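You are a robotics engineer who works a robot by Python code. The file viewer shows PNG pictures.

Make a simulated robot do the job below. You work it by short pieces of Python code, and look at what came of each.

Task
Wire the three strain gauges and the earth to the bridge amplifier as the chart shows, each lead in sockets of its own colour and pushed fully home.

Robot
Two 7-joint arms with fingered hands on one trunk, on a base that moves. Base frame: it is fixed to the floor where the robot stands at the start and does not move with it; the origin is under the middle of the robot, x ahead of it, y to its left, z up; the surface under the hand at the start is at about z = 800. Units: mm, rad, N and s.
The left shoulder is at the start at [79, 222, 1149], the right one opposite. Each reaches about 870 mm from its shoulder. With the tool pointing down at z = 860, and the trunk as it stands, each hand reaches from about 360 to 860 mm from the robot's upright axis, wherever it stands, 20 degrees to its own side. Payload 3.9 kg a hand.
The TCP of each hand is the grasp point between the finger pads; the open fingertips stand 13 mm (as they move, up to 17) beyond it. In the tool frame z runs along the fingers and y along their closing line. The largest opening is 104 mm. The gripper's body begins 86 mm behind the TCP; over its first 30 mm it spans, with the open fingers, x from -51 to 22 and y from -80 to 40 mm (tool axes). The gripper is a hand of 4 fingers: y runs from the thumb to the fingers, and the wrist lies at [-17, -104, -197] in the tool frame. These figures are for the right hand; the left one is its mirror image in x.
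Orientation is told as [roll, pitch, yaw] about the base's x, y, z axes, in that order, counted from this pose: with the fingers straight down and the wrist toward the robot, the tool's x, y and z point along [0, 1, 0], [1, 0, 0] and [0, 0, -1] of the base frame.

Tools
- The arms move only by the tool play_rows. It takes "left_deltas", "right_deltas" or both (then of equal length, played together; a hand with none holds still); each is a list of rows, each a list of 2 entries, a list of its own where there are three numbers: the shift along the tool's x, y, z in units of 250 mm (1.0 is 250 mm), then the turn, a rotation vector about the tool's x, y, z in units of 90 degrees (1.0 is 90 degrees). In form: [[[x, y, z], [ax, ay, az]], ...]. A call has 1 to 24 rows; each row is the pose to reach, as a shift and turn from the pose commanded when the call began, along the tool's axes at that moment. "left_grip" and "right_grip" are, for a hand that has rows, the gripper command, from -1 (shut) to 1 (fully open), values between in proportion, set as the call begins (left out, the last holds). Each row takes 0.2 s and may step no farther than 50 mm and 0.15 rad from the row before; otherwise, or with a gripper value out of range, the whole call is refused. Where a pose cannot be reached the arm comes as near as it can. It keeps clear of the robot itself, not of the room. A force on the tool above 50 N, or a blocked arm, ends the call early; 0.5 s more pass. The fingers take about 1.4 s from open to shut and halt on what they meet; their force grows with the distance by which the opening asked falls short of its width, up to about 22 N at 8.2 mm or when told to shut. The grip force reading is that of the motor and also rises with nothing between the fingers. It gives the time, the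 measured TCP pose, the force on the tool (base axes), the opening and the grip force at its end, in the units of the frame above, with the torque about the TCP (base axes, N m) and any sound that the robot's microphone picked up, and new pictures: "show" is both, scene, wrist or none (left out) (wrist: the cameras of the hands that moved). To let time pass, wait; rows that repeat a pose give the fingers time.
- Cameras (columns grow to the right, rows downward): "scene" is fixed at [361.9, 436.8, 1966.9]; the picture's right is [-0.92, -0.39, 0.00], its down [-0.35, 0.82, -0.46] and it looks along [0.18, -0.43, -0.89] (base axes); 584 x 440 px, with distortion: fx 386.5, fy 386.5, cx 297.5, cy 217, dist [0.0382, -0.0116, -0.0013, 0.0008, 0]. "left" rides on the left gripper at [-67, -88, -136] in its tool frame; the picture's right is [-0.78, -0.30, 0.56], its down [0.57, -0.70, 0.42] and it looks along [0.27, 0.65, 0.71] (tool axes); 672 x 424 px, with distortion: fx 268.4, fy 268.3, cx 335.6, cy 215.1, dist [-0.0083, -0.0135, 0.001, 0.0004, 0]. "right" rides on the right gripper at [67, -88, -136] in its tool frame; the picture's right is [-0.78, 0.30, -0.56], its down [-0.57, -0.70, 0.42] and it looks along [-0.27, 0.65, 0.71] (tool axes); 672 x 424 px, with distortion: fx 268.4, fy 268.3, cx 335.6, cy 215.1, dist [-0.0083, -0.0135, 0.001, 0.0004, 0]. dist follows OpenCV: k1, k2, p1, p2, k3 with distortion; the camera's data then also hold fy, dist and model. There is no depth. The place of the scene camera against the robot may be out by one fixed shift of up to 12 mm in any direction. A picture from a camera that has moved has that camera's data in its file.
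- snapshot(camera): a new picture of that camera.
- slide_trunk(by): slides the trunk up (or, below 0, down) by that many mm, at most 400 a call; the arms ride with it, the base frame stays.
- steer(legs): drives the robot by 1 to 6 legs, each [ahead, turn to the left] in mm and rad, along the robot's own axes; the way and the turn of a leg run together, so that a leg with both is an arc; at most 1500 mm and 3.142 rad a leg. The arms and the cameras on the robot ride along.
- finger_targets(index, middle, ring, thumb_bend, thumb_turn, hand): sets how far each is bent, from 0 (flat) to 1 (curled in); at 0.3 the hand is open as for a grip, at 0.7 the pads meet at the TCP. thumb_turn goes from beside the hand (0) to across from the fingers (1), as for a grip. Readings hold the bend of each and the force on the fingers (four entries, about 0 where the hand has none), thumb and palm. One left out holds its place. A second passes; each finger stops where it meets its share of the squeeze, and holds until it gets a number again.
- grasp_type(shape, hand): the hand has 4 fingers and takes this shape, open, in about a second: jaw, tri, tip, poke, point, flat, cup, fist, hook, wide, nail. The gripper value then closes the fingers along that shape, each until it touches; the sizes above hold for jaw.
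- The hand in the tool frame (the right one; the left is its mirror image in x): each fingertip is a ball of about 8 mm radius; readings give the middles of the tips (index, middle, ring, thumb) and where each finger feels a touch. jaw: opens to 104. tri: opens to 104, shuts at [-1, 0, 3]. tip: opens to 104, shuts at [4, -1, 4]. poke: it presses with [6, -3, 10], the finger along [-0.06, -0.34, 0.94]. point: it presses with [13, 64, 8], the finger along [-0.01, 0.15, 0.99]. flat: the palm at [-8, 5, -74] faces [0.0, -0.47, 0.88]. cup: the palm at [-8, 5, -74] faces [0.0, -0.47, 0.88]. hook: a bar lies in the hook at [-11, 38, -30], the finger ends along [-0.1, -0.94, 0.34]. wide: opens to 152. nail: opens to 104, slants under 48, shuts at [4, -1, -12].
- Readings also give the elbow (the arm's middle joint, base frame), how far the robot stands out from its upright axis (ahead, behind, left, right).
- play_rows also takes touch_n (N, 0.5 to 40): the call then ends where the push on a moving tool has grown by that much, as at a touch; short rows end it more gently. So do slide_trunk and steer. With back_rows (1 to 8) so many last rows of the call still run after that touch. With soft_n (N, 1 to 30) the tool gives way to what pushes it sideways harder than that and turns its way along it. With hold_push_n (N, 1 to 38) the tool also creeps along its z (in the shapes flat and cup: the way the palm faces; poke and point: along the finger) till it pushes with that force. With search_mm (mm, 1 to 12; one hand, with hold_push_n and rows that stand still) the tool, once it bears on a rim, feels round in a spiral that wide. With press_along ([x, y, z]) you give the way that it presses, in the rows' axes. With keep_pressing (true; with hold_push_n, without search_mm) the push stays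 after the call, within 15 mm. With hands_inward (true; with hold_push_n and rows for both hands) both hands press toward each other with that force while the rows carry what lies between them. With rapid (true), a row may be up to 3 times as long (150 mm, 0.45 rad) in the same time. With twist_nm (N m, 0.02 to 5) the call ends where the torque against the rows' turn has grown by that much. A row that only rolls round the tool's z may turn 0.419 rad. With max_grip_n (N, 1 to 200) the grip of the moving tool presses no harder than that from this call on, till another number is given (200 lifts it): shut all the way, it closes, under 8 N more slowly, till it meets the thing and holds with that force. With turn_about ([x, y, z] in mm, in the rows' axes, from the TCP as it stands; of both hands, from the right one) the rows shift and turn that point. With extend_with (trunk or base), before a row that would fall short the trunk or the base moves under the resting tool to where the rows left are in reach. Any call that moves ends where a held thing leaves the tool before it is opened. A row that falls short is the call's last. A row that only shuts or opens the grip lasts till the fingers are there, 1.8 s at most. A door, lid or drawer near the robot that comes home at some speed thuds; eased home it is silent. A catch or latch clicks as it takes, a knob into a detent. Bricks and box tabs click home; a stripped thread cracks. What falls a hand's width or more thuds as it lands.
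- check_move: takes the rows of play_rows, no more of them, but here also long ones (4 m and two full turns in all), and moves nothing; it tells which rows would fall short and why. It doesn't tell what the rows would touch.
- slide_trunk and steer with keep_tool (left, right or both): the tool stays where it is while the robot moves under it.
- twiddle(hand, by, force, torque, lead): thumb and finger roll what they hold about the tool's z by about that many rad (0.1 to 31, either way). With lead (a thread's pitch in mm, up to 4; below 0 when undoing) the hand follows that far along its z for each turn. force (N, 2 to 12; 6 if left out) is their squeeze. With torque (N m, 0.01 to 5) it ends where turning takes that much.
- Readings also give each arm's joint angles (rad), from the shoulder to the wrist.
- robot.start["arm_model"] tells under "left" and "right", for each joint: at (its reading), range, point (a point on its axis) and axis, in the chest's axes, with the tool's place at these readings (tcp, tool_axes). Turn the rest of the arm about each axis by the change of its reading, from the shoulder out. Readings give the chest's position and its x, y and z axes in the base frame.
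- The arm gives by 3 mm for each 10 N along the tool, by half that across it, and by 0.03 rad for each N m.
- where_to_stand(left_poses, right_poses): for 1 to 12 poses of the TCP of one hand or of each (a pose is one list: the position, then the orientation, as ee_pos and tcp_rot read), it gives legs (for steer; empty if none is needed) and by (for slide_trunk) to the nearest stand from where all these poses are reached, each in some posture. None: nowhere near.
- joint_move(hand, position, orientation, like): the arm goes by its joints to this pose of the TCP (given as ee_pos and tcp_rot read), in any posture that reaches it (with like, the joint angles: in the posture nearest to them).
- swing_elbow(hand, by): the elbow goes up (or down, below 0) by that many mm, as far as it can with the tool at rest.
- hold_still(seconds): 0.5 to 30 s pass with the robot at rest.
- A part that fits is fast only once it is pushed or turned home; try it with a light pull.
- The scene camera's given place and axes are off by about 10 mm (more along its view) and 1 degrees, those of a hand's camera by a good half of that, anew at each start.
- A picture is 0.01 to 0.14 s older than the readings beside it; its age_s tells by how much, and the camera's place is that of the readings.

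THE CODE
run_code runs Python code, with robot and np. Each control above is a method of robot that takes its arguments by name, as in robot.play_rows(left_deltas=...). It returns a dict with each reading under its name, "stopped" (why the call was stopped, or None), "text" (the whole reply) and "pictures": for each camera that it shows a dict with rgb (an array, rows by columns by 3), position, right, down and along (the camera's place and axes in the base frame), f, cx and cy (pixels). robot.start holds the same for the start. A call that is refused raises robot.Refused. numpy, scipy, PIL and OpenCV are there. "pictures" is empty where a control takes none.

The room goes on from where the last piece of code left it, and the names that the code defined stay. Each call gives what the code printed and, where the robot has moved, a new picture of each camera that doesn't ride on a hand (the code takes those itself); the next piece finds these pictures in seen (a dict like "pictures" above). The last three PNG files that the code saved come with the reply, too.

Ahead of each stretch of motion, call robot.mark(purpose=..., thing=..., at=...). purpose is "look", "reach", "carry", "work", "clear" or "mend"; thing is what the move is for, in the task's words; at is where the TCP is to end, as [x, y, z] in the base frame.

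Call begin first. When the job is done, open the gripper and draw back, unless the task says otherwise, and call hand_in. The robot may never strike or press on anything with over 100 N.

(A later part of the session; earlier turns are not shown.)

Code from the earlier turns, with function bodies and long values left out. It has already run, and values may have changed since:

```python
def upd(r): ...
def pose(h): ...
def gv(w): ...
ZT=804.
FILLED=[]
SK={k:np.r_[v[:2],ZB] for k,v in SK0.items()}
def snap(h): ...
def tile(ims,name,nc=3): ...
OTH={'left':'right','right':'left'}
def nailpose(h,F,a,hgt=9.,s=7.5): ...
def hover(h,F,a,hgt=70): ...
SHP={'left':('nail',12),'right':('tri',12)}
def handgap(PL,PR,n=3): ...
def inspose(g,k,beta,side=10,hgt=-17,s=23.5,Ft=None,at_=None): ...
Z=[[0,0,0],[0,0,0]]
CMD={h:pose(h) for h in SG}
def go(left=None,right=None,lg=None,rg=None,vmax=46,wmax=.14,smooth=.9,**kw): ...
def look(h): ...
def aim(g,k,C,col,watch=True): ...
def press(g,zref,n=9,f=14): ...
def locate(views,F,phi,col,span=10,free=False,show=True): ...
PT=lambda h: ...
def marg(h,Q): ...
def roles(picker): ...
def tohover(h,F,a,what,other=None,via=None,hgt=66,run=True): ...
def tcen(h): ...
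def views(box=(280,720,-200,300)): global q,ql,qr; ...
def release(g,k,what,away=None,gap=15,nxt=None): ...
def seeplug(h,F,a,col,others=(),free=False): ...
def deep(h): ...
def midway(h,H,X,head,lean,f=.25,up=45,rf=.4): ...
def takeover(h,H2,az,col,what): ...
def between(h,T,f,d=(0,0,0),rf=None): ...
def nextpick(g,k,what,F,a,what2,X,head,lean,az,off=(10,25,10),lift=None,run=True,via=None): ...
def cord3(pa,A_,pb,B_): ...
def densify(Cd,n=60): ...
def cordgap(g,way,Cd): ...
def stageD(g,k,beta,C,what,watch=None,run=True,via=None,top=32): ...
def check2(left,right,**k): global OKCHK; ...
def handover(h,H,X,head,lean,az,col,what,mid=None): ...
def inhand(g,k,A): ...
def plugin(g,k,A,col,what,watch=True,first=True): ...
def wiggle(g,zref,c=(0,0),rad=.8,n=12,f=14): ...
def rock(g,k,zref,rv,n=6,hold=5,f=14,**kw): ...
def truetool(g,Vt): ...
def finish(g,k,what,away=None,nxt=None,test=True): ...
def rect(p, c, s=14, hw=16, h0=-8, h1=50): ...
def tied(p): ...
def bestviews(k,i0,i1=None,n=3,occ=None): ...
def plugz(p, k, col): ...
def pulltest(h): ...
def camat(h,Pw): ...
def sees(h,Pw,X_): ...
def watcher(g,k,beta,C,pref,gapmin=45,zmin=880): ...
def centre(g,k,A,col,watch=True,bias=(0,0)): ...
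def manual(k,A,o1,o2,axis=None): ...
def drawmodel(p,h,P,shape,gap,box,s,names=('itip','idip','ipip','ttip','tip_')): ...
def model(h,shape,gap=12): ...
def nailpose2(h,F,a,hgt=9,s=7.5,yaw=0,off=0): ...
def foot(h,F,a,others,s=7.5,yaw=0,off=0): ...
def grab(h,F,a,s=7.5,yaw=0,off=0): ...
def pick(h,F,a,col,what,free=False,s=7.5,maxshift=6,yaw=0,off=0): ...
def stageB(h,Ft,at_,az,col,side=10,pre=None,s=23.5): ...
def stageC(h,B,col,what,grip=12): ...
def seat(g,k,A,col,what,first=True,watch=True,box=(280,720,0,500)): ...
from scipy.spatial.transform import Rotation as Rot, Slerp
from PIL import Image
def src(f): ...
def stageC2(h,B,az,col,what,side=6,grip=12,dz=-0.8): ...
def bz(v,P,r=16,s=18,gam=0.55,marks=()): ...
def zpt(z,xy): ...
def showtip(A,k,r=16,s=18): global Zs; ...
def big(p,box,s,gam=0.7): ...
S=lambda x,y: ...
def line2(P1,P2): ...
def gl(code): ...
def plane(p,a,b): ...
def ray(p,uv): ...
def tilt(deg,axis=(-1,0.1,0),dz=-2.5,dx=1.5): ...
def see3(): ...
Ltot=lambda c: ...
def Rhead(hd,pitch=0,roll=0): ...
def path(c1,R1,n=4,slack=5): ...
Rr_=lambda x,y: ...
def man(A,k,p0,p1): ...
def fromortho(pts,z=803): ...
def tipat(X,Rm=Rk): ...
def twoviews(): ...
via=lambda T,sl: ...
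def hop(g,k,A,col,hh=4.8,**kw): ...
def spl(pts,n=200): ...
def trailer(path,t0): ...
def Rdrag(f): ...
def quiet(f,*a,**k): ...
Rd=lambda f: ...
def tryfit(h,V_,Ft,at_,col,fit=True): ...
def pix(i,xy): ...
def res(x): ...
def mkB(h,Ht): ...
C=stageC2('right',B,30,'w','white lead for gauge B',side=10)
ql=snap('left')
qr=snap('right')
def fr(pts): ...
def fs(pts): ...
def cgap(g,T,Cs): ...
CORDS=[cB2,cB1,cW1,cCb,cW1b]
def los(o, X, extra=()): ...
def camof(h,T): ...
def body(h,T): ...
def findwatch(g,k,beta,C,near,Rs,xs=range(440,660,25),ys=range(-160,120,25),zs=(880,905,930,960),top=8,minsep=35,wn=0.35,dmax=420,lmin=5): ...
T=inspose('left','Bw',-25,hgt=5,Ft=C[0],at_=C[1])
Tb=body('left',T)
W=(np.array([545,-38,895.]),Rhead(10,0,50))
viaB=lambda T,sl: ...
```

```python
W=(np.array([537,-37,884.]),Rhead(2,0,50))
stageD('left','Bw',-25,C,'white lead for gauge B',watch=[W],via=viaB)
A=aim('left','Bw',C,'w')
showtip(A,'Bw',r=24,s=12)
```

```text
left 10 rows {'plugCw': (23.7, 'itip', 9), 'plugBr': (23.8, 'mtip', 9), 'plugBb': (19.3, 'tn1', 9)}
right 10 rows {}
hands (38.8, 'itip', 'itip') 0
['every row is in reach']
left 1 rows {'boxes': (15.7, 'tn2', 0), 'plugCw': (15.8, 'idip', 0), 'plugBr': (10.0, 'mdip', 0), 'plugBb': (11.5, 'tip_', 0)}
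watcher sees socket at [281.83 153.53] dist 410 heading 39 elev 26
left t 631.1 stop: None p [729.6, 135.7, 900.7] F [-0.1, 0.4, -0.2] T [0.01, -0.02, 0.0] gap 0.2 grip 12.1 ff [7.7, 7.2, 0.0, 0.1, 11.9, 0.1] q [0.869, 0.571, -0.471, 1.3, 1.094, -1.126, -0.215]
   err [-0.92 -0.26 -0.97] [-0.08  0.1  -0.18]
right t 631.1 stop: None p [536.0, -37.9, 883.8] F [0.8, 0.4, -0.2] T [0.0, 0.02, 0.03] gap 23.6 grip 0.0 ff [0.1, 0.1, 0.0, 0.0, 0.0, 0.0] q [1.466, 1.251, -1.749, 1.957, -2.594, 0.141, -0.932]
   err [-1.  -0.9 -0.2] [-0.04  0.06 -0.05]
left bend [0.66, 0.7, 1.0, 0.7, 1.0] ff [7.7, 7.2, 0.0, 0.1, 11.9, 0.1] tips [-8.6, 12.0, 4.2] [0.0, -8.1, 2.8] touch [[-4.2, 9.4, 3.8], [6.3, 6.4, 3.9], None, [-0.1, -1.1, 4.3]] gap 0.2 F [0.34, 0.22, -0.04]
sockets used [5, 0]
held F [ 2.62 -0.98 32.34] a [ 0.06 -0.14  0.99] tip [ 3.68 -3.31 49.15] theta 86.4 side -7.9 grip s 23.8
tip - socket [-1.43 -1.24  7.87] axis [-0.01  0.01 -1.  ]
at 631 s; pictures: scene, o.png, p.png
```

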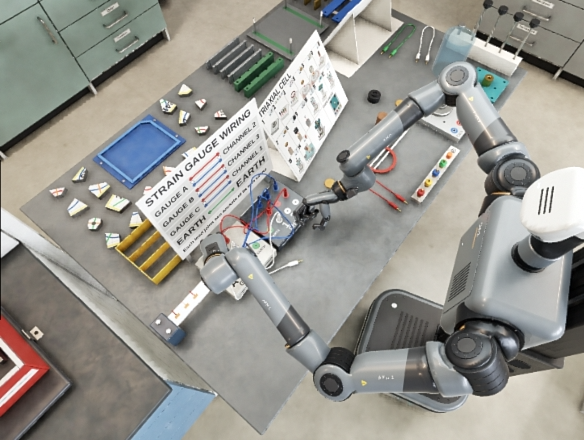

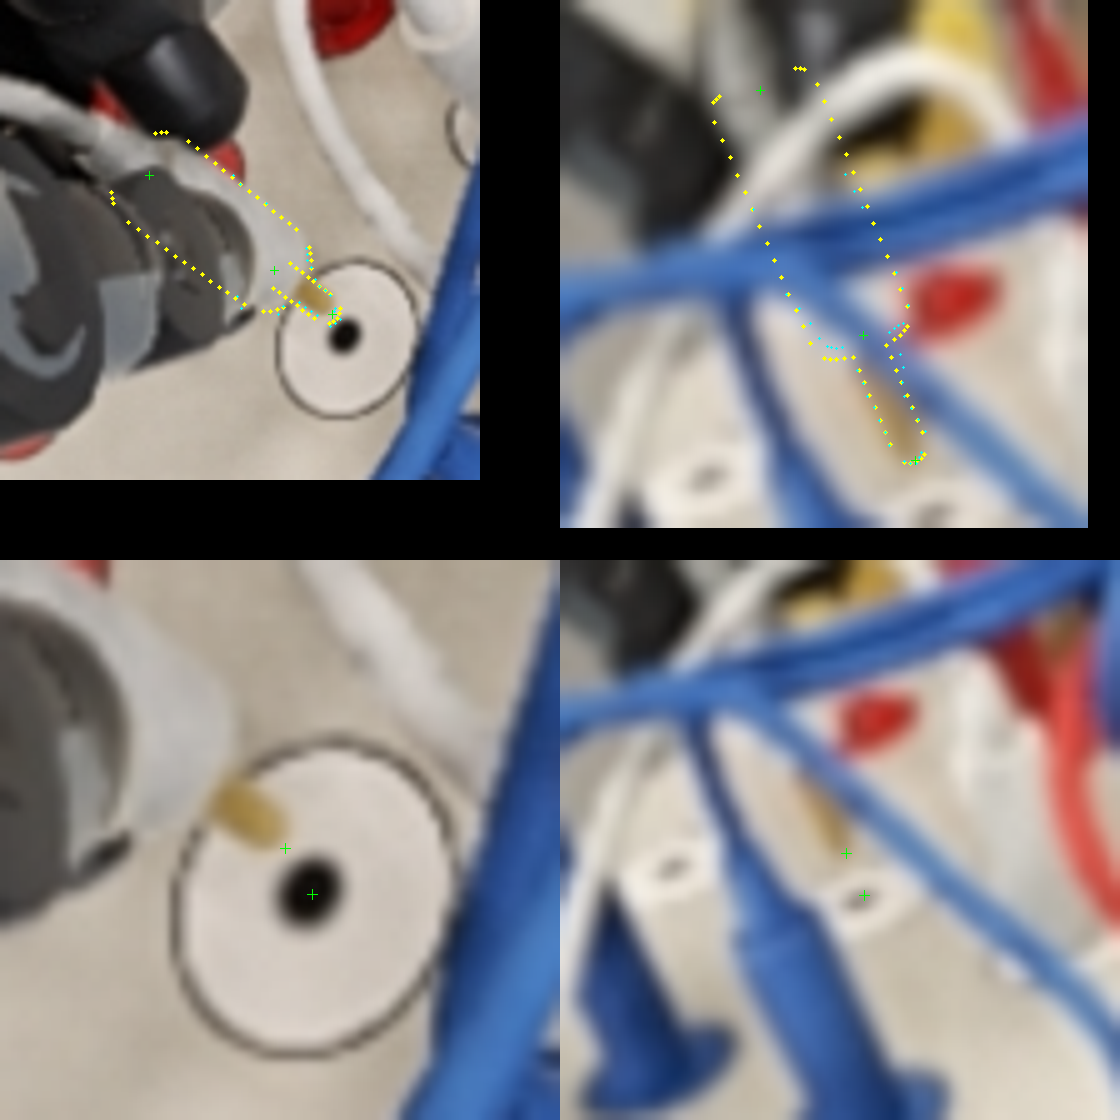

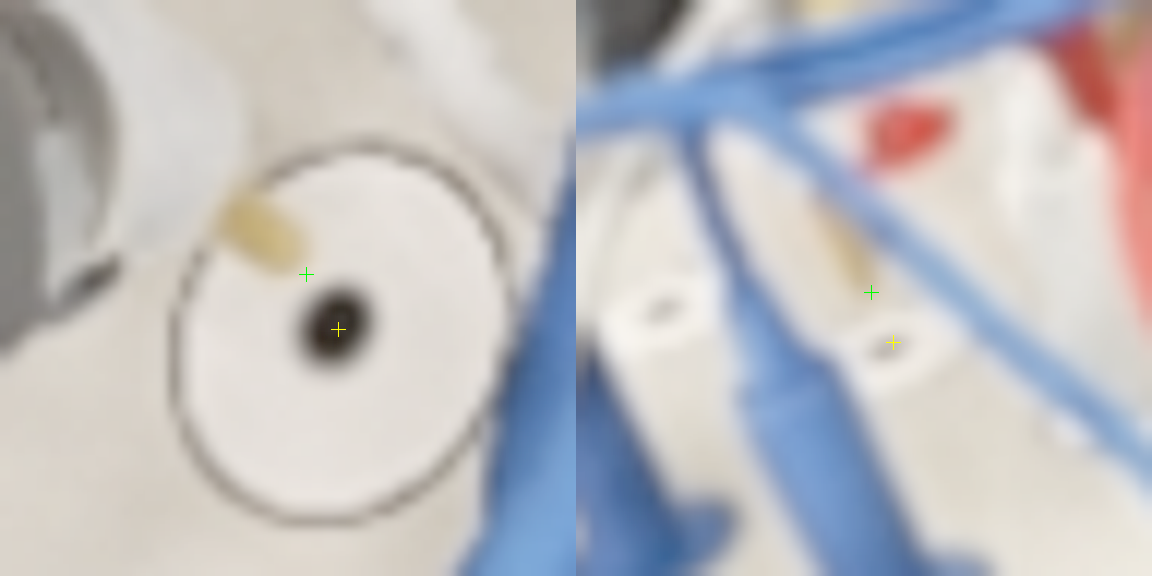

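```python
for f in (man,showtip,hop,centre,seat,plugin,press,wiggle,pulltest,release,finish,aim): print(f.__name__,src(f))
```

```text
tri A 2 0 zpt Zs 0 p0 () A 2 1 zpt Zs 1 p1 0 576 - p1 1 () () Xt, e print 'tip - socket' Xt SK k - np round|self e 2 () () Xt SK k - A 1 A 2
man None
A 2 v v bz v SK k (0, 0, 6) + r, s SK k 'yellow' SK k A 0 + 'lime' ('r', 's', 'marks') () J v Zs tile Zs z z np array|self z 0 () J z 'p.png' () v z
showtip None
inhand g, k A () C_, A 0 d CMD g p, R hh, d 2 - dz dz 0.5 bool(>) J p np array|self -0.3 d 0 * -0.3 d 1 * dz () + R p np array|self d 0 d 1 dz () + R J p np array|self d 0 d 1 dz () + R way go () g, way 'vmax' 3.5 kw () aim g, k C_, col () A showtip A, k 24 12 ('r', 's') () A
hop None
inhand g, k A () C, A d, aw _, d bias 0 bias 1 0 + d CMD g p, R pose g () 0 pm SK k d + pm - p + tip np cross|self aw UP () 0.8 * rv Rot from_rotvec|self rv () as_matrix|self () Rr go () g, tip d 0 d 1 4.5 d 2 - + Rr, p tip - @ + Rr, R @ 6 0.03 ('vmax', 'wmax') () aim g, k C, col watch ()
centre None
plugin g, k A, col what, first watch ('first', 'watch') () zref, ok zref J ok J zref pose g () 0 2 - 7.5 bool(>) J np array|self ST g '_mean force' + None 2 () Fm wiggle g, zref np clip|self 0.7 Fm * -2 2 () 0 9 15 ('rad', 'n', 'f') () ok print ok J 'SNAP' J 'NO SNAP' () ok J views box () zref, ok zref J look g () x x tied x () J V_ x tile V_ x x zoom x SK k 28 10 SK k () J x 'o.png' () zref, ok x x
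seat None
inhand g, k A () C, A d, aw _ CMD g p, R pose g () 0 pm SK k d + pm - p + tip first J np cross|self aw UP () 0.8 * rv Rot from_rotvec|self rv () as_matrix|self () Rr tip, d 0 d 1 4.5 d 2 - + Rr p, tip - @ + Rr R @ T go () g T 6 0.03 ('vmax', 'wmax') () aim g, k C, col watch () d2 aw, _ np linalg norm|self d2 None 2 () 3.5 bool(>) J print 'AIM OFF' () d2 d CMD g p, R pose g () 0 2 d 2 - zref int np ceil|self d 2 7.5 + 2.5 / () () n range 1 n 1 + () i i R T np array|self d 0 d 1 d 2 7.5 + i * n / () @ 250 / tolist|self () (0, 0, 0) J rows i R T np array|self d 0 d 1 min 0.5 max d 2 3 - 0 () () () @ 250 / tolist|self () (0, 0, 0) rows + rows upd robot play_rows () g '_deltas' + rows 'touch_n' 4.5 () () r note_cmd g, p d 0 d 1 d 2 7.5 - + R r () brief g () hear r () zref pose g () 0 2 - dep print 'depth' round dep 1 () () dep 3.5 bool(<) J r 'stopped' J dep 5 bool(<) J print 'NOT IN' () zref False robot mark|self 'work' what pose g () 0 None 2 zref 17 - ('purpose', 'thing', 'at') () zref press g zref () i
plugin None
upd robot play_rows () g '_deltas' + Z n * f pose g () 1 T UP @ tolist|self () ('hold_push_n', 'press_along') () () r brief g () hear r () o print 'depth' round zref pose g () 0 2 - 1 () () fing g () any <code object <genexpr> at 0x7f20eb262e30, file "code63", line 13> o () ()
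press None
pose g () 1 R rows range n () i i np pi * 2 / t, i n 2 - bool(<) J rad J 0 rr, rows append|self R T np array|self c 0 rr np cos|self t () * + c 1 rr np sin|self t () * + 0 () @ 250 / tolist|self () (0, 0, 0) () J upd robot play_rows () g '_deltas' + rows f, R T UP @ tolist|self () ('hold_push_n', 'press_along') () () r brief g () hear r () o print 'depth' round zref pose g () 0 2 - 1 () () fing g () any <code object <genexpr> at 0x7f20eb326c30, file "code128", line 7> o () ()
wiggle None
max ST h '_contact_force' + 2 ST h '_mean force' + 2 () Fz 0.85 Fz 2.6 + * d pose h () 1 T UP @ 250 / u pose h () 0 2 z upd robot play_rows () h '_deltas' + (0.5, 1, 1, 1, 1) f f, u d * f * tolist|self () (0, 0, 0) J f () () r ST h '_mean force' + 2 Fm Fm -1.0 bool(>) J 0.9 Fm 2.6 + * d2 upd robot play_rows () h '_deltas' + u, d2 * tolist|self () (0, 0, 0) 4 * () () r ST h '_mean force' + 2 Fm print 'pull: rose' round pose h () 0 2 z - 1 () 'F' ST h '_mean force' + () hear r () Fm -0.8 < J pose h () 0 2 z - 4.6 < f
pulltest None
k FILLED J FILLED append|self k () J None pose g () p, R p (0, 0, 1.5) + R CMD g away J p (0, 0, 100) + 60 U * - R away robot mark|self 'clear' what, away -1 0 tolist|self () ('purpose', 'thing', 'at') () upd robot play_rows () g '_deltas' + Z g '_grip' + gv gap () () () r fing g () nxt J go () g, p (0, 0, 50) + R away + 42 0.6 ('vmax', 'smooth') () nxt h, way w2, at go () g, p (0, 0, 48) + R 30 0.3 ('vmax', 'smooth') () robot mark|self 'reach' w2 list at () ('purpose', 'thing', 'at') () ('tri', 25) SHP g g 0 'g' + gv 26 () kw abs ST h '_finger_gap' + 22 - () 3 bool(>) J gv 22 () kw, h 0 'g' + go () g, away h, way kw ()
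release None
test J pulltest g () J print 'CHECK THE SEAT' () release g, k what, away nxt ('nxt',) ()
finish None
look g () V_ contextlib redirect_stdout io StringIO () () V_ q q tie q () J V_ q None None None () print 'sockets used' V_ q q sum q <code object <genexpr> at 0x7f20eb327030, file "code62", line 25> SOBS () () J q () V_ q True q 'vec' J pose g () p, R cal V_ 0 () own0, p R, C 0 @ + F, F np array|self V_ 0 'position' () own0 'position' - + np cross|self Rot from_matrix|self Rc V_ 0 () Rc own0 () T @ () as_rotvec|self () F, own0 'position' - () + F R T F, p - @ Ft, watch J V_ J V_ None 1 W fit_held W, g Ft, C 1 col TPT g None Ft 24 C 1 * - 0.7 (3, 2.5, 2, 2, 1.6) 4 0.6 ('rads', 'asig', 'axs') () Ft, at_ ims p, R Ft DIM 'pin' at_ * + @ + tip, R at_ @ aw tile ims, W q q zoom q, tip 28 10 tip SK k () J q + 'o.png' 2 () print 'tip - socket' tip SK k - 'axis' aw () tip SK k - aw V_ q J J q q
aim None
at 631 s; pictures: none, as the robot has not moved
```

```python
A1=man(A,'Bw',(295,257),(870,280))
A1b=man(A,'Bw',(302,263),(871,283))
```

```text
tip - socket [-1.34 -1.68  9.52] [0.01 0.  ]
tip - socket [-1.53 -1.65  9.09] [0.19 0.09]
at 631 s; pictures: none, as the robot has not moved
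```

```python
A=hop('left','Bw',A1,'w',4.8,touch_n=4)
```

```text
left t 631.8 stop: None p [731.2, 138.5, 895.6] F [0.4, 0.0, -0.3] T [0.03, 0.0, -0.04] gap 0.2 grip 12.4 ff [7.8, 7.2, 0.0, 0.0, 11.9, 0.0] q [0.867, 0.567, -0.473, 1.288, 1.094, -1.117, -0.225]
   err [-0.33  0.95 -1.01] [ 0.04 -0.01 -0.1 ]
sockets used [5, 0]
held F [ 0.49  0.04 30.64] a [ 0.03 -0.16  0.99] tip [ 1.07 -2.64 47.42] theta 88.0 side -9.1 grip s 24.2
tip - socket [-1.06 -0.53  4.73] axis [-0.05  0.   -1.  ]
at 632 s; pictures: scene, o.png, p.png
```

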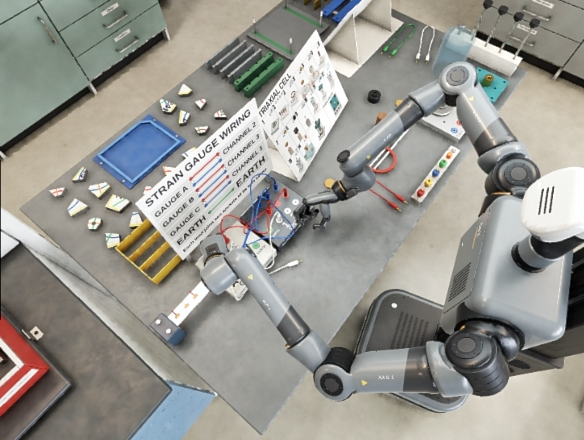

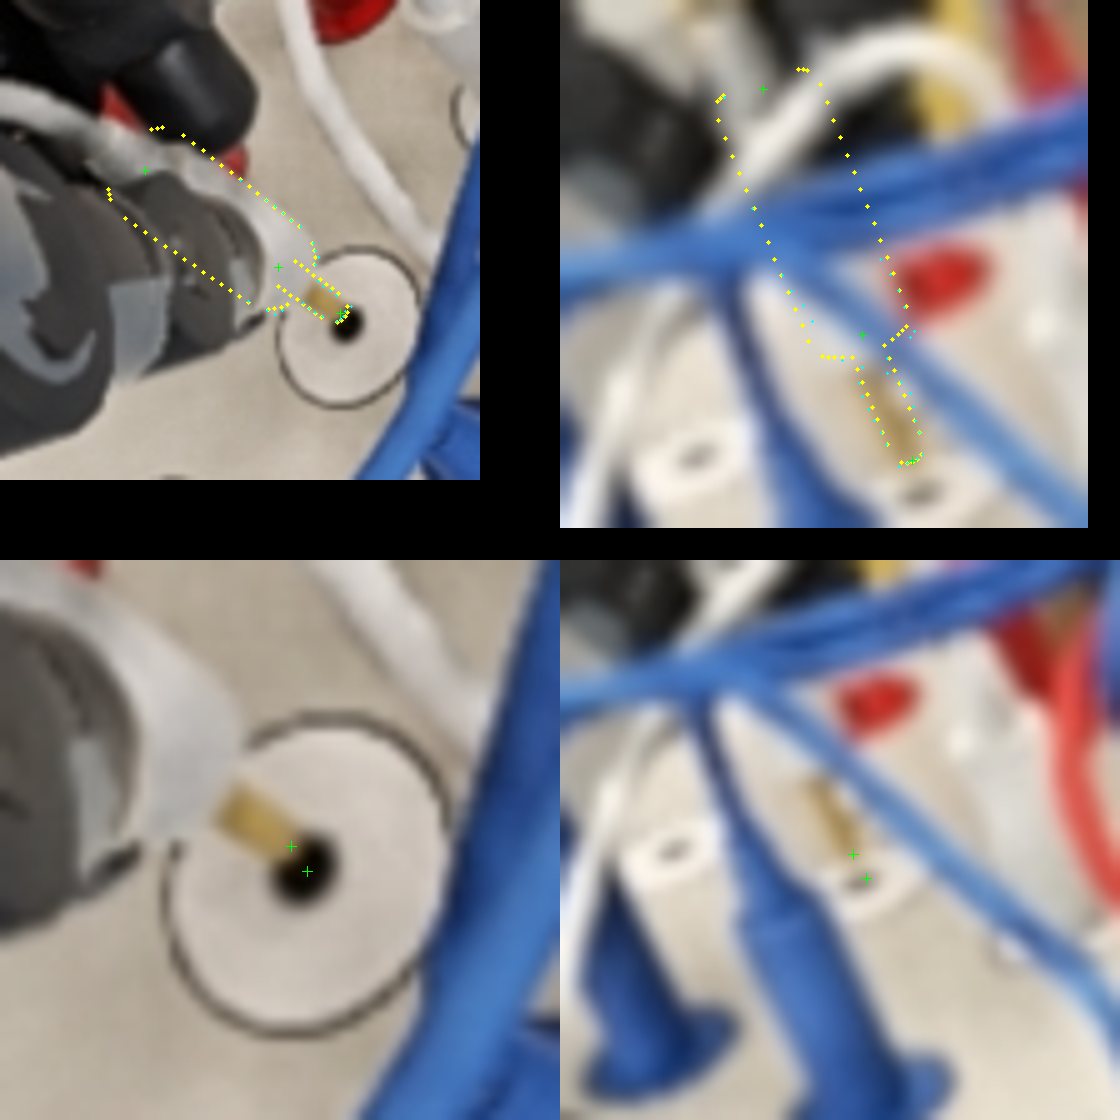

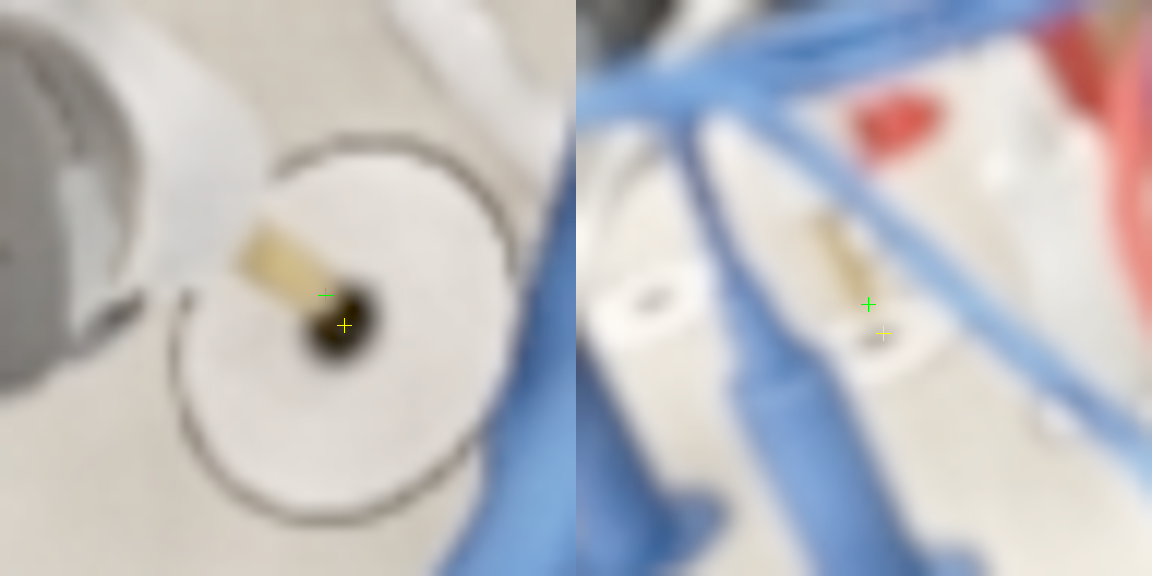

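```python
A1=man(A,'Bw',(320,298),(871,296))
A1b=man(A,'Bw',(325,302),(873,298))
print(CMD['left'][0],pose('left')[0])
```

```text
tip - socket [-0.51 -0.49  5.13] [0.74 0.35]
tip - socket [-0.52 -0.52  4.73] [0.93 0.44]
[731.42 137.88 896.26] [731.2 138.5 895.6]
at 632 s; pictures: none, as the robot has not moved
```

```python
A2=(np.array([-0.3,-0.1,4.8]),np.array([0,0,-1.]),A[2])
zref,ok=seat('left','Bw',A2,'w','white lead for gauge B',first=False,box=(280,800,-200,300))
```

```text
left t 633.5 stop: None p [733.1, 137.5, 886.9] F [-0.7, 1.0, 3.3] T [0.01, -0.04, 0.04] gap 0.5 grip 12.7 ff [8.0, 8.0, 0.0, 0.0, 12.9, 0.1] q [0.86, 0.557, -0.478, 1.271, 1.091, -1.098, -0.239]
depth 3.9
left t 635.7 stop: None p [731.9, 138.3, 875.6] F [-1.0, 1.2, 8.5] T [-0.03, -0.07, 0.01] gap 0.6 grip 12.1 ff [8.2, 8.8, 0.0, 0.0, 14.8, 0.0] q [0.845, 0.55, -0.482, 1.262, 1.086, -1.075, -0.251]
  !! ['heard: snap']
depth 15.2
left bend [0.66, 0.7, 1.0, 0.7, 1.0] ff [8.2, 8.8, 0.0, 0.0, 14.8, 0.0] tips [-8.6, 12.0, 4.2] [-1.5, -8.2, 2.3] touch [[-4.7, 9.6, 3.8], [6.1, 5.2, 4.9], None, [-0.2, -1.5, 3.9]] gap 0.6 F [-1.18, 1.62, 9.03]
SNAP
at 636 s; pictures: scene, p.png, o.png
```

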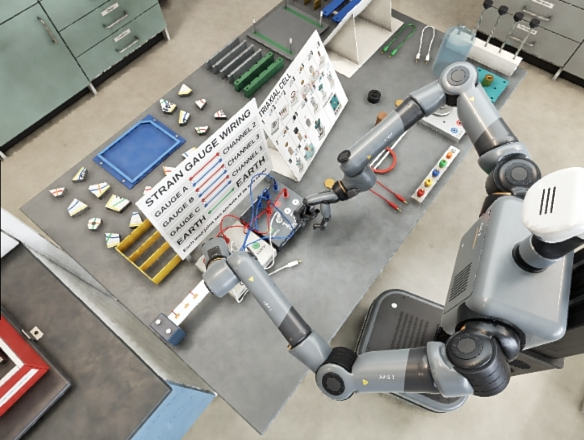

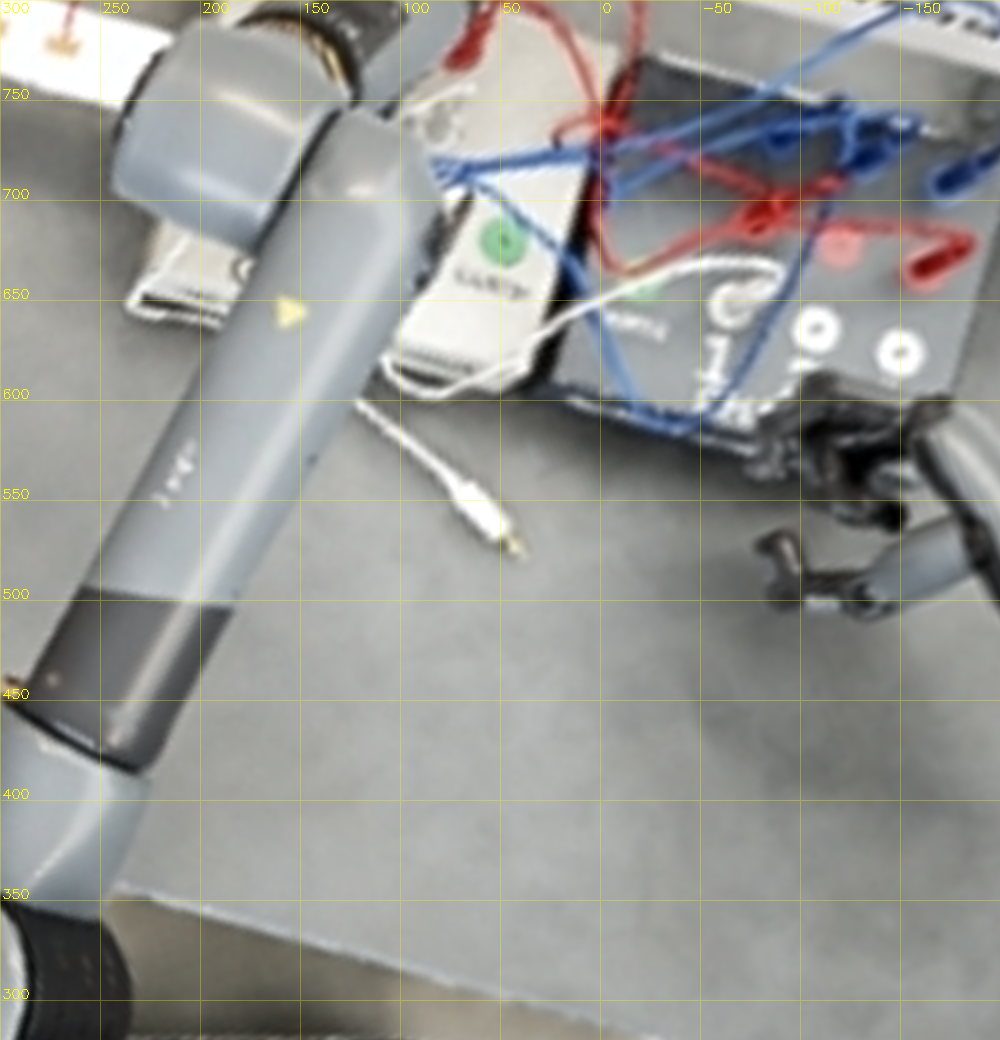

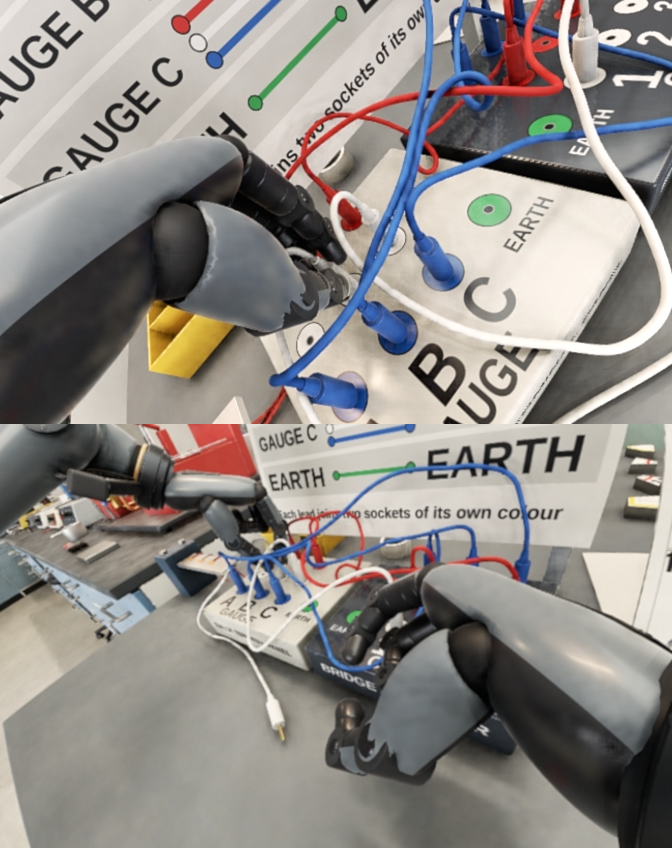

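```python
robot.mark(purpose="work",thing="white lead for gauge B",at=[float(v) for v in pose('left')[0]])
good=pulltest('left'); print(good)
def letoff(g,k,what,gap=15,up=62,shift=(0,0),tn=5):
    if k not in FILLED: FILLED.append(k)
    p,R=pose(g); CMD[g]=(p+[0,0,1.5],R)
    robot.mark(purpose="clear",thing=what,at=[float(v) for v in p+[shift[0],shift[1],up]])
    r=upd(robot.play_rows(**{g+'_deltas':[Z],g+'_grip':gv(gap)}))
    SHP[g]=('tri',gap)
    return go(**{g:[(p+[0,0,up*0.45],R),(p+[shift[0],shift[1],up],R)]},vmax=20,smooth=0.3,touch_n=tn)
print(Z)
if good:
    r=letoff('left','Bw','white lead for gauge B',shift=(-8,6),up=70)
    twoviews()
```

```text
pull: rose 0.5 F [-1.28, 1.47, -3.61]
True
[[0, 0, 0], [0, 0, 0]]
left t 642.0 stop: None p [724.6, 143.0, 947.7] F [0.6, -0.4, 0.1] T [0.06, -0.03, -0.01] gap 15.1 grip 0.0 ff [0.0, 0.0, 0.1, 0.1, 0.0, 0.0] q [0.899, 0.609, -0.433, 1.368, 1.112, -1.211, -0.169]
   err [ 0.2 -1.8  1.6] [-0.22 -0.26  0.  ]
at 642 s; pictures: scene, p.png, o.png
```

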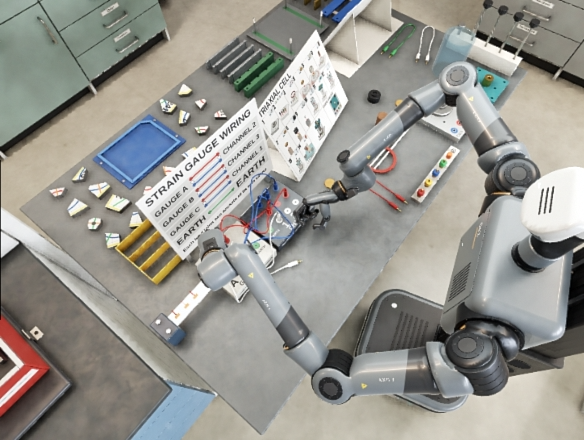

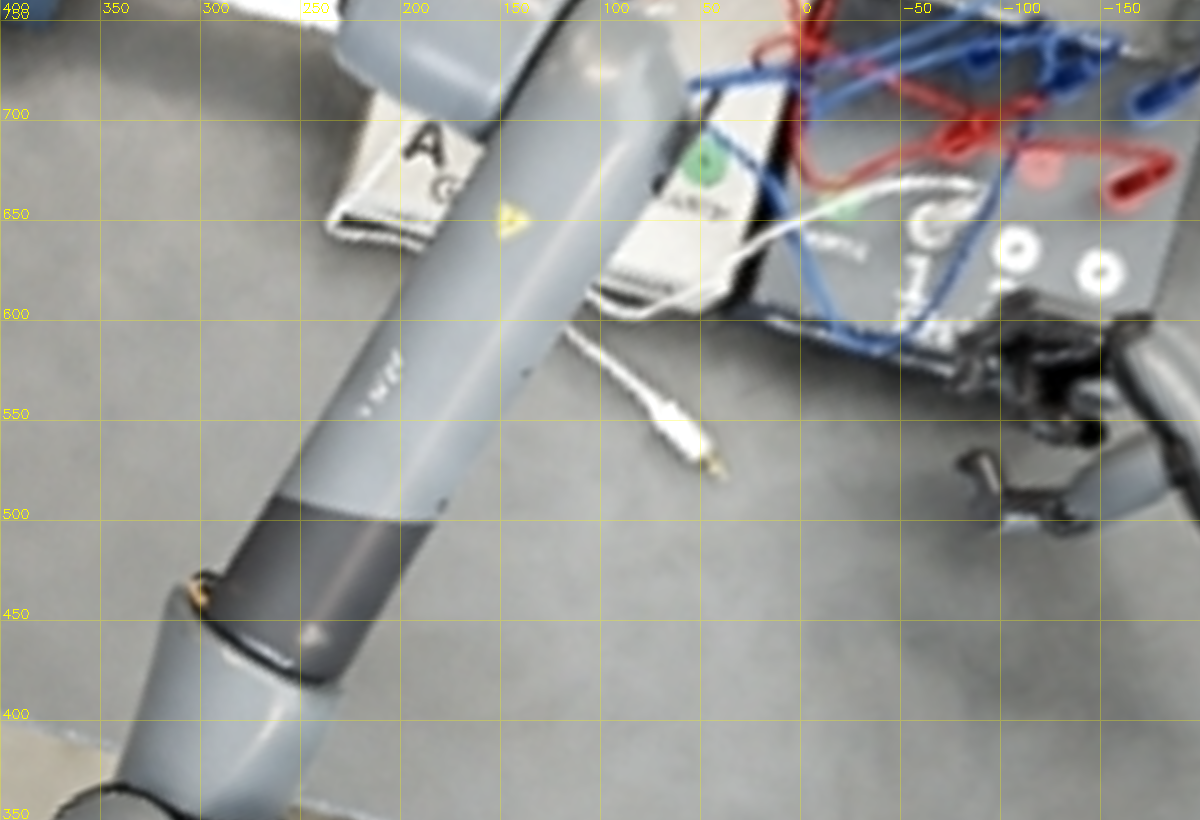

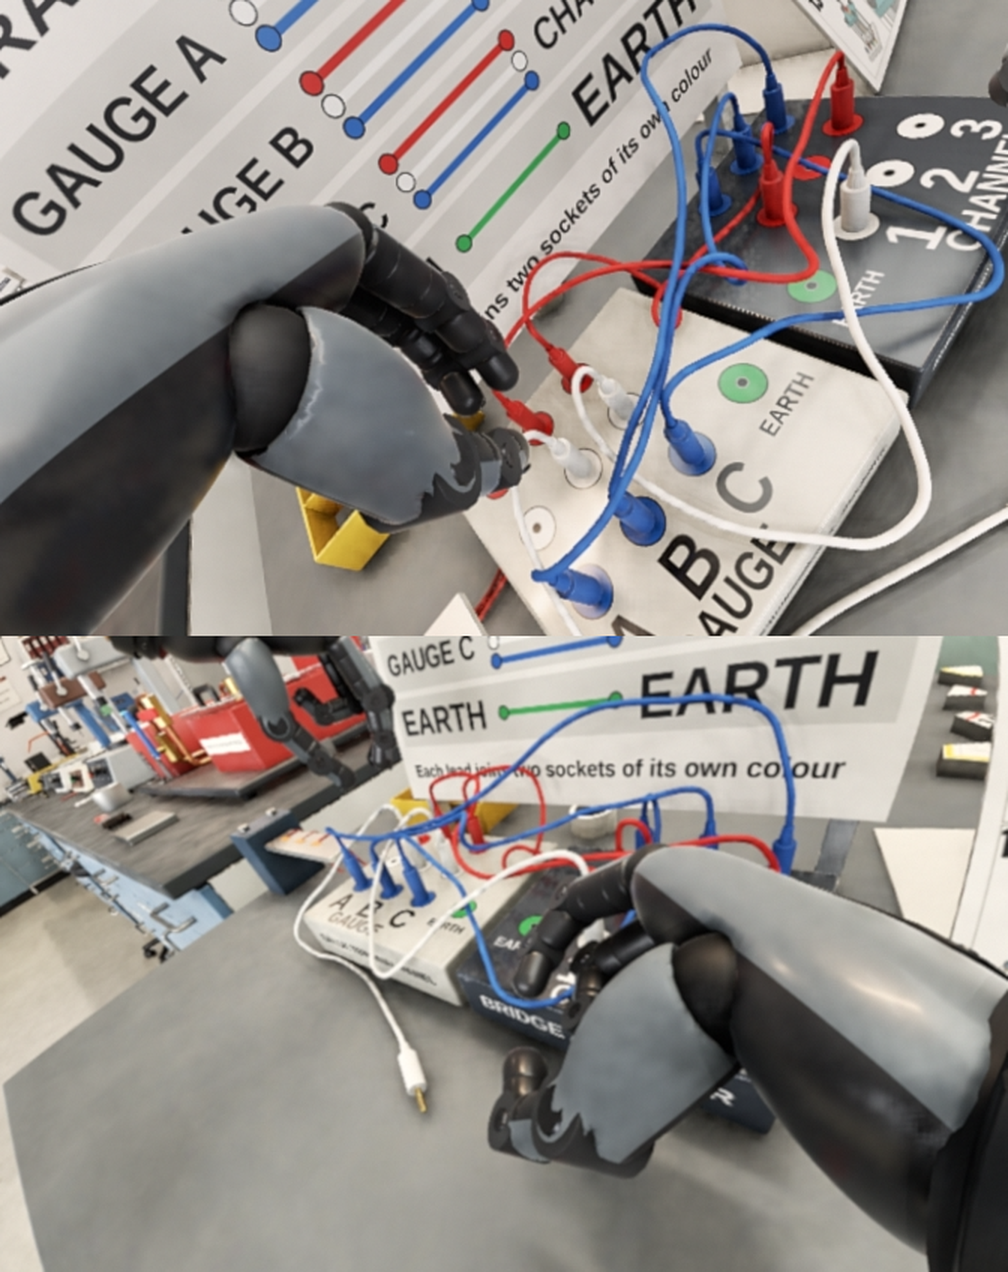

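```python
RWL=np.array([[0.54,0.83,0.12],[0.66,-0.33,-0.67],[-0.52,0.44,-0.73]]); RWL=Rot.from_matrix(RWL).as_matrix()
V_=[snap('right')]
F,a,ims=locate(V_,np.array([537,47,ZT+6]),-137,'w',span=8)
tile(ims,'o.png')
p,R=CMD['left']
sl=Slerp([0,1],Rot.from_matrix([R,RWL]))
oth=[(np.array([690,190,990.]),sl(0.25).as_matrix()),(np.array([600,320,1010.]),RWL)]
p,R=CMD['right']; Hh=hover('right',F,a,66)
sl=Slerp([0,1],Rot.from_matrix([R,Hh[1]]))
viaR=[((p+Hh[0])/2+[-12,0,18],sl(0.5).as_matrix())]
tohover('right',F,a,'white lead for channel 3',other=oth,via=viaR,run=False)
print(Hh)
```

```text
plug [534.41  50.14 805.17] phi -137.0 tilt -0.0 q 0.9
left 11 rows {}
right 11 rows {}
hands (134.8, 'tn1', 'cam') 10
['every row is in reach']
right 1 rows {'table': (1.0, 'itip', 0), 'boxes': (17.6, 'ipip', 0)}
other hand at pick [(146.2, 'tn1', 'cam')]
(array([516.98,  56.61, 852.97]), array([[ 0.85,  0.53,  0.  ],
       [ 0.53, -0.85,  0.  ],
       [ 0.  ,  0.  , -1.  ]]))
at 642 s; pictures: scene, o.png
```

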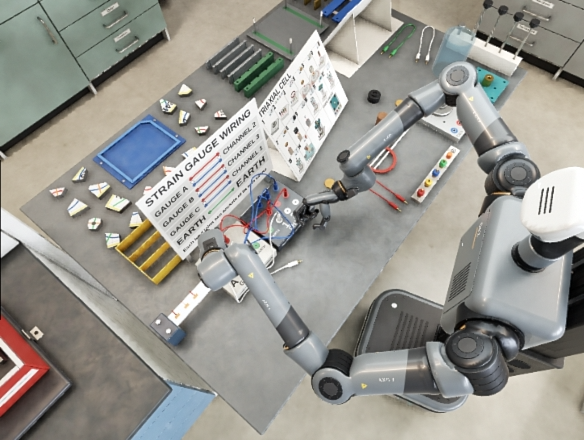

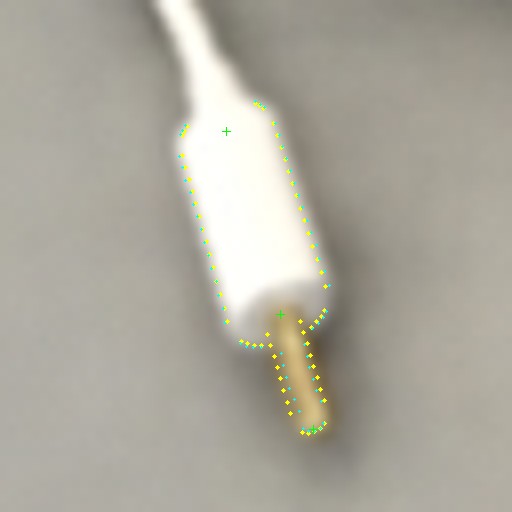

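```python
qlt=tied(ql); qrt=tied(qr)
fl=lambda pts:[(x/1.5-0.17,y/1.5-0.17) for x,y in pts]
frr=lambda pts:[(x/1.5-0.17,(y-636)/1.5-0.17) for x,y in pts]
cCb=cord3(qrt,frr([(405,838),(440,875),(468,910),(480,965),(505,997),(540,1003),(568,996)]),qlt,fl([(668,410),(675,385),(730,355),(800,325),(900,312),(980,298),(1000,265),(975,232),(900,195)]))
cW1=cord3(qrt,frr([(425,815),(405,810),(380,850),(372,910),(378,970),(400,965),(440,925),(490,885),(540,858),(570,853)]),qlt,fl([(600,385),(582,368),(578,400),(600,450),(660,500),(740,528),(820,546),(890,538),(924,505),(915,440),(875,360),(845,280),(833,200),(845,150),(855,150)]))
print(cCb.round(0)); print(cW1.round(0))
SHP['right']=('nail',24)
print(cgap('right',nailpose('right',F,a),[cCb,cW1]), cgap('right',Hh,[cCb,cW1]))
```

```text
[[610.  37. 939.   0.]
 [654.  58. 886.   0.]
 [598.   7. 900.   0.]
 [584.   3. 873.   0.]
 [584.  -5. 846.   0.]
 [607. -15. 814.   0.]
 [638. -23. 785.   0.]]
[[634.  36. 939.   0.]
 [708. 106. 912.   0.]
 [623.  69. 926.   0.]
 [607.  84. 892.   0.]
 [596.  98. 847.   0.]
 [600.  80. 849.   0.]
 [620.  48. 870.   0.]
 [635.  11. 890.   0.]
 [640. -23. 905.   0.]
 [641. -39. 905.   4.]]
[(22.9, 'ipip'), (41.8, 'imcp')] [(33.4, 'ipip'), (63.8, 'idip')]
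at 642 s; pictures: none, as the robot has not moved
```

```python
tohover('right',F,a,'white lead for channel 3',other=oth,via=viaR)
F1,a1=seeplug('right',F,a,'w')
Image.fromarray(big(snap('left'),(300,150,672,424),3)).save('p.png')
```

```text
left 11 rows {}
right 11 rows {}
hands (134.8, 'tn1', 'cam') 10
['every row is in reach']
right 1 rows {'table': (1.0, 'itip', 0), 'boxes': (17.6, 'ipip', 0)}
other hand at pick [(146.2, 'tn1', 'cam')]
left t 644.7 stop: None p [599.6, 318.4, 1008.8] F [0.0, 0.6, -0.2] T [0.0, 0.01, 0.01] gap 24.8 grip 0.1 ff [0.1, 0.0, 0.1, 0.0, 0.0, 0.0] q [0.309, 0.773, 0.305, 1.714, 1.663, -1.281, -0.175]
   err [-0.4 -1.6 -1.2] [-0.03 -0.17  0.21]
right t 644.7 stop: None p [516.3, 55.7, 854.2] F [-0.1, 0.6, -0.5] T [-0.02, 0.0, -0.03] gap 23.6 grip 0.0 ff [0.1, 0.0, 0.0, 0.1, 0.0, 0.0] q [1.693, 0.279, -1.662, 1.272, -1.813, 1.67, -0.801]
   err [-0.68 -0.91  1.23] [ 0.22  0.07 -0.13]
plug [533.32  47.56 805.17] phi -135.6 tilt -0.0 q 0.61
footprint []
at 645 s; pictures: scene, o.png, p.png
```

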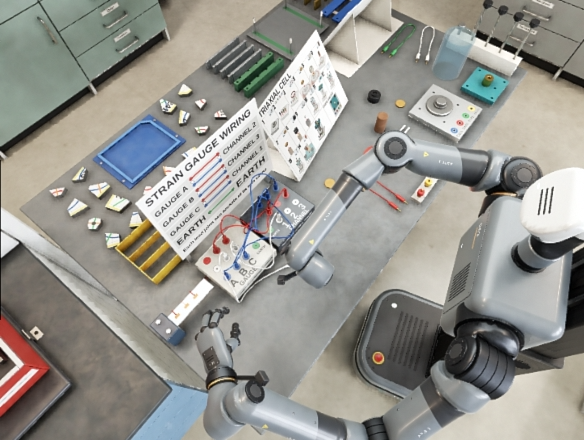

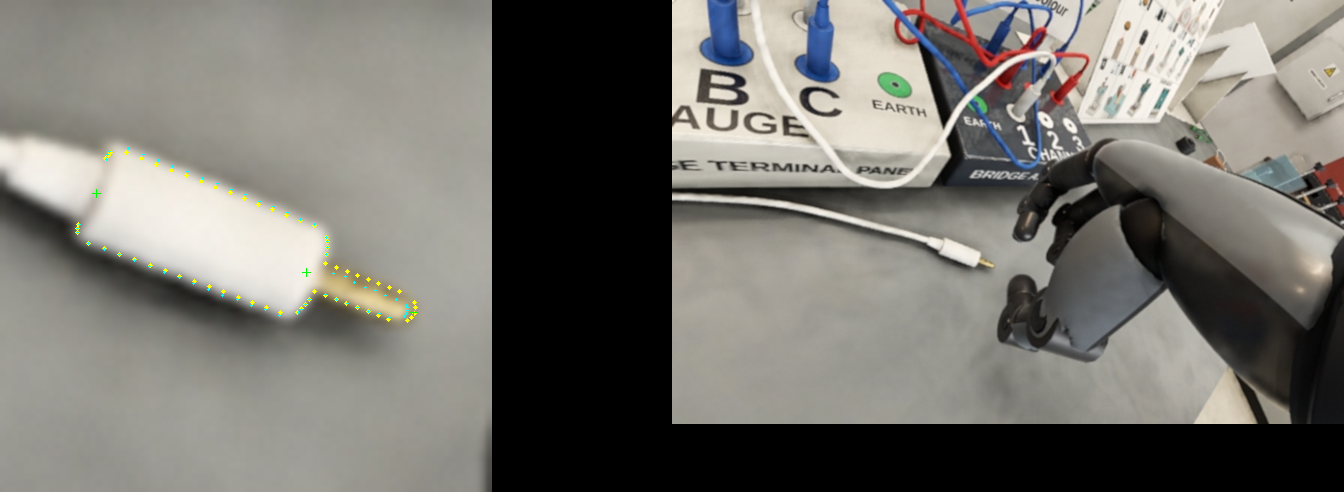

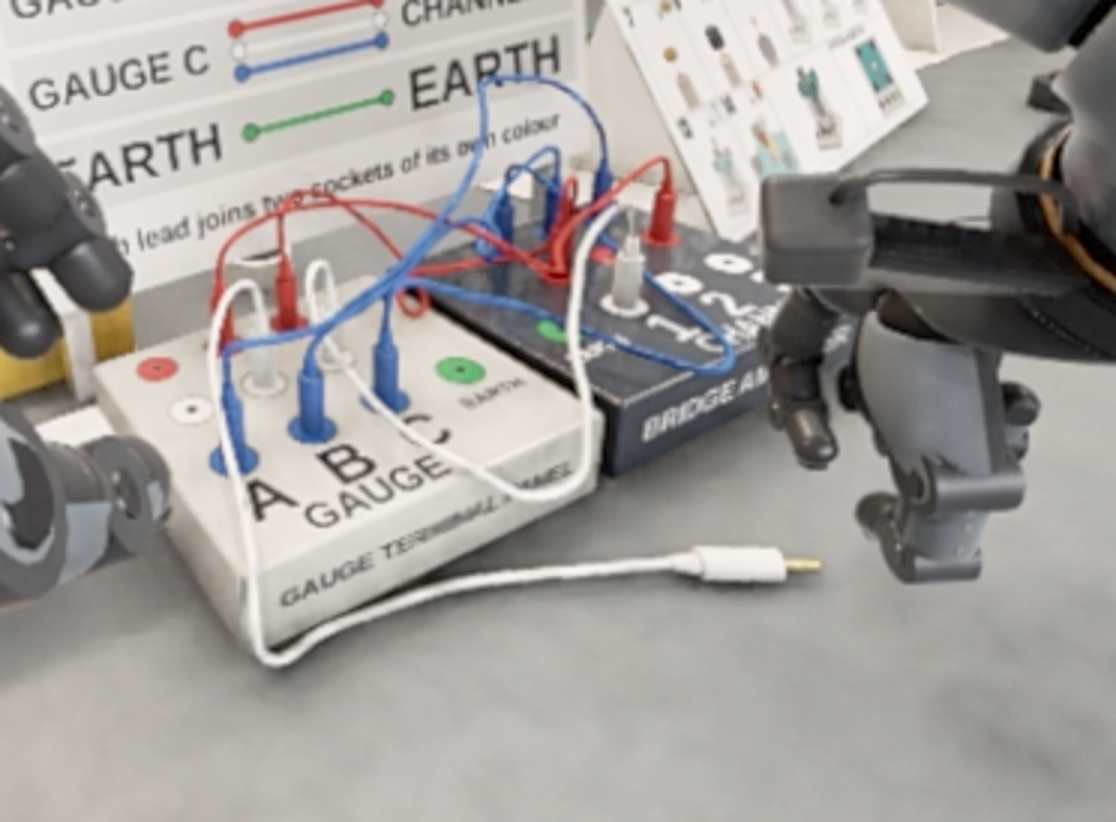

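```python
H=pick('right',F1,a1,'w','white lead for channel 3')
print(H)
```

```text
plug [533.34  47.57 805.17] phi -135.6 tilt -0.0 q 0.61
right t 645.6 stop: None p [534.1, 48.5, 806.7] F [-0.3, 0.5, -0.4] T [0.01, -0.01, 0.02] gap 23.6 grip 0.1 ff [0.1, 0.0, 0.0, 0.0, 0.0, 0.1] q [1.623, 0.237, -1.714, 1.175, -1.868, 1.583, -0.85]
   err [-1.06 -1.14 -1.27] [ 0.24  0.16 -0.23]
right t 647.4 stop: stopped in row 6 (right hand): the force on the tool changed by as much as was asked; the commanded pose now lies on the row's line, as far along as the tool got p [536.5, 49.3, 795.4] F [1.0, 0.2, 1.6] T [0.02, 0.04, 0.03] gap 23.9 grip 0.2 ff [0.0, 0.0, 0.0, 0.0, 0.8, 0.0] q [1.606, 0.213, -1.724, 1.143, -1.878, 1.567, -0.848]
  !! ["stopped in row 6 (right hand): the force on the tool changed by as much as was asked; the commanded pose now lies on the row's line, as far along as the tool got"]
right bend [0.72, 0.93, 0.95, 0.5, 1.0] ff [0.0, 0.0, 0.0, 0.0, 0.8, 0.0] tips [8.9, 18.9, -12.3] [0.1, -21.0, -13.2] touch [None, None, None, [6.2, -15.6, -4.7]] gap 23.9 F [0.08, 0.02, -0.04]
(array([554.3 ,  38.32, 807.66]), array([525.08,  66.88, 808.66])) aim [538.69  52.82 805.17]
tips above table 9.0
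right t 648.9 stop: None p [536.2, 50.6, 795.0] F [0.6, 0.1, 1.9] T [0.01, 0.0, 0.04] gap 8.5 grip 4.9 ff [5.0, 0.0, 0.0, 0.0, 4.1, 0.0] q [1.604, 0.211, -1.726, 1.143, -1.878, 1.567, -0.846]
right bend [0.75, 0.96, 0.98, 0.5, 1.0] ff [5.0, 0.0, 0.0, 0.0, 4.1, 0.0] tips [7.6, 9.8, -11.5] [0.8, -15.3, -14.6] touch [[7.0, 4.8, -10.4], None, None, [3.2, -7.9, -11.3]] gap 8.5 F [-0.12, -0.09, 2.72]
right t 649.7 stop: None p [537.1, 50.5, 810.1] F [-0.1, -0.4, -0.4] T [-0.01, 0.03, 0.01] gap 6.4 grip 5.4 ff [4.2, 0.0, 0.0, 0.0, 4.1, 0.0] q [1.627, 0.23, -1.712, 1.168, -1.864, 1.585, -0.852]
right bend [0.75, 0.99, 1.0, 0.5, 1.0] ff [4.2, 0.0, 0.0, 0.0, 4.1, 0.0] tips [7.6, 9.8, -11.5] [0.1, -13.6, -12.8] touch [[5.2, 3.5, -10.6], None, None, [1.1, -7.6, -12.6]] gap 6.4 F [-0.12, -0.09, 2.72]
held F [-3.62 -2.8  -8.28] a [-0.95  0.31 -0.02] tip [-19.8    2.41  -8.55] theta -0.9 side 17.8 grip s 7.3
(array([-3.62, -2.8 , -8.28]), array([-0.95,  0.31, -0.02]))
at 650 s; pictures: scene, o.png
```

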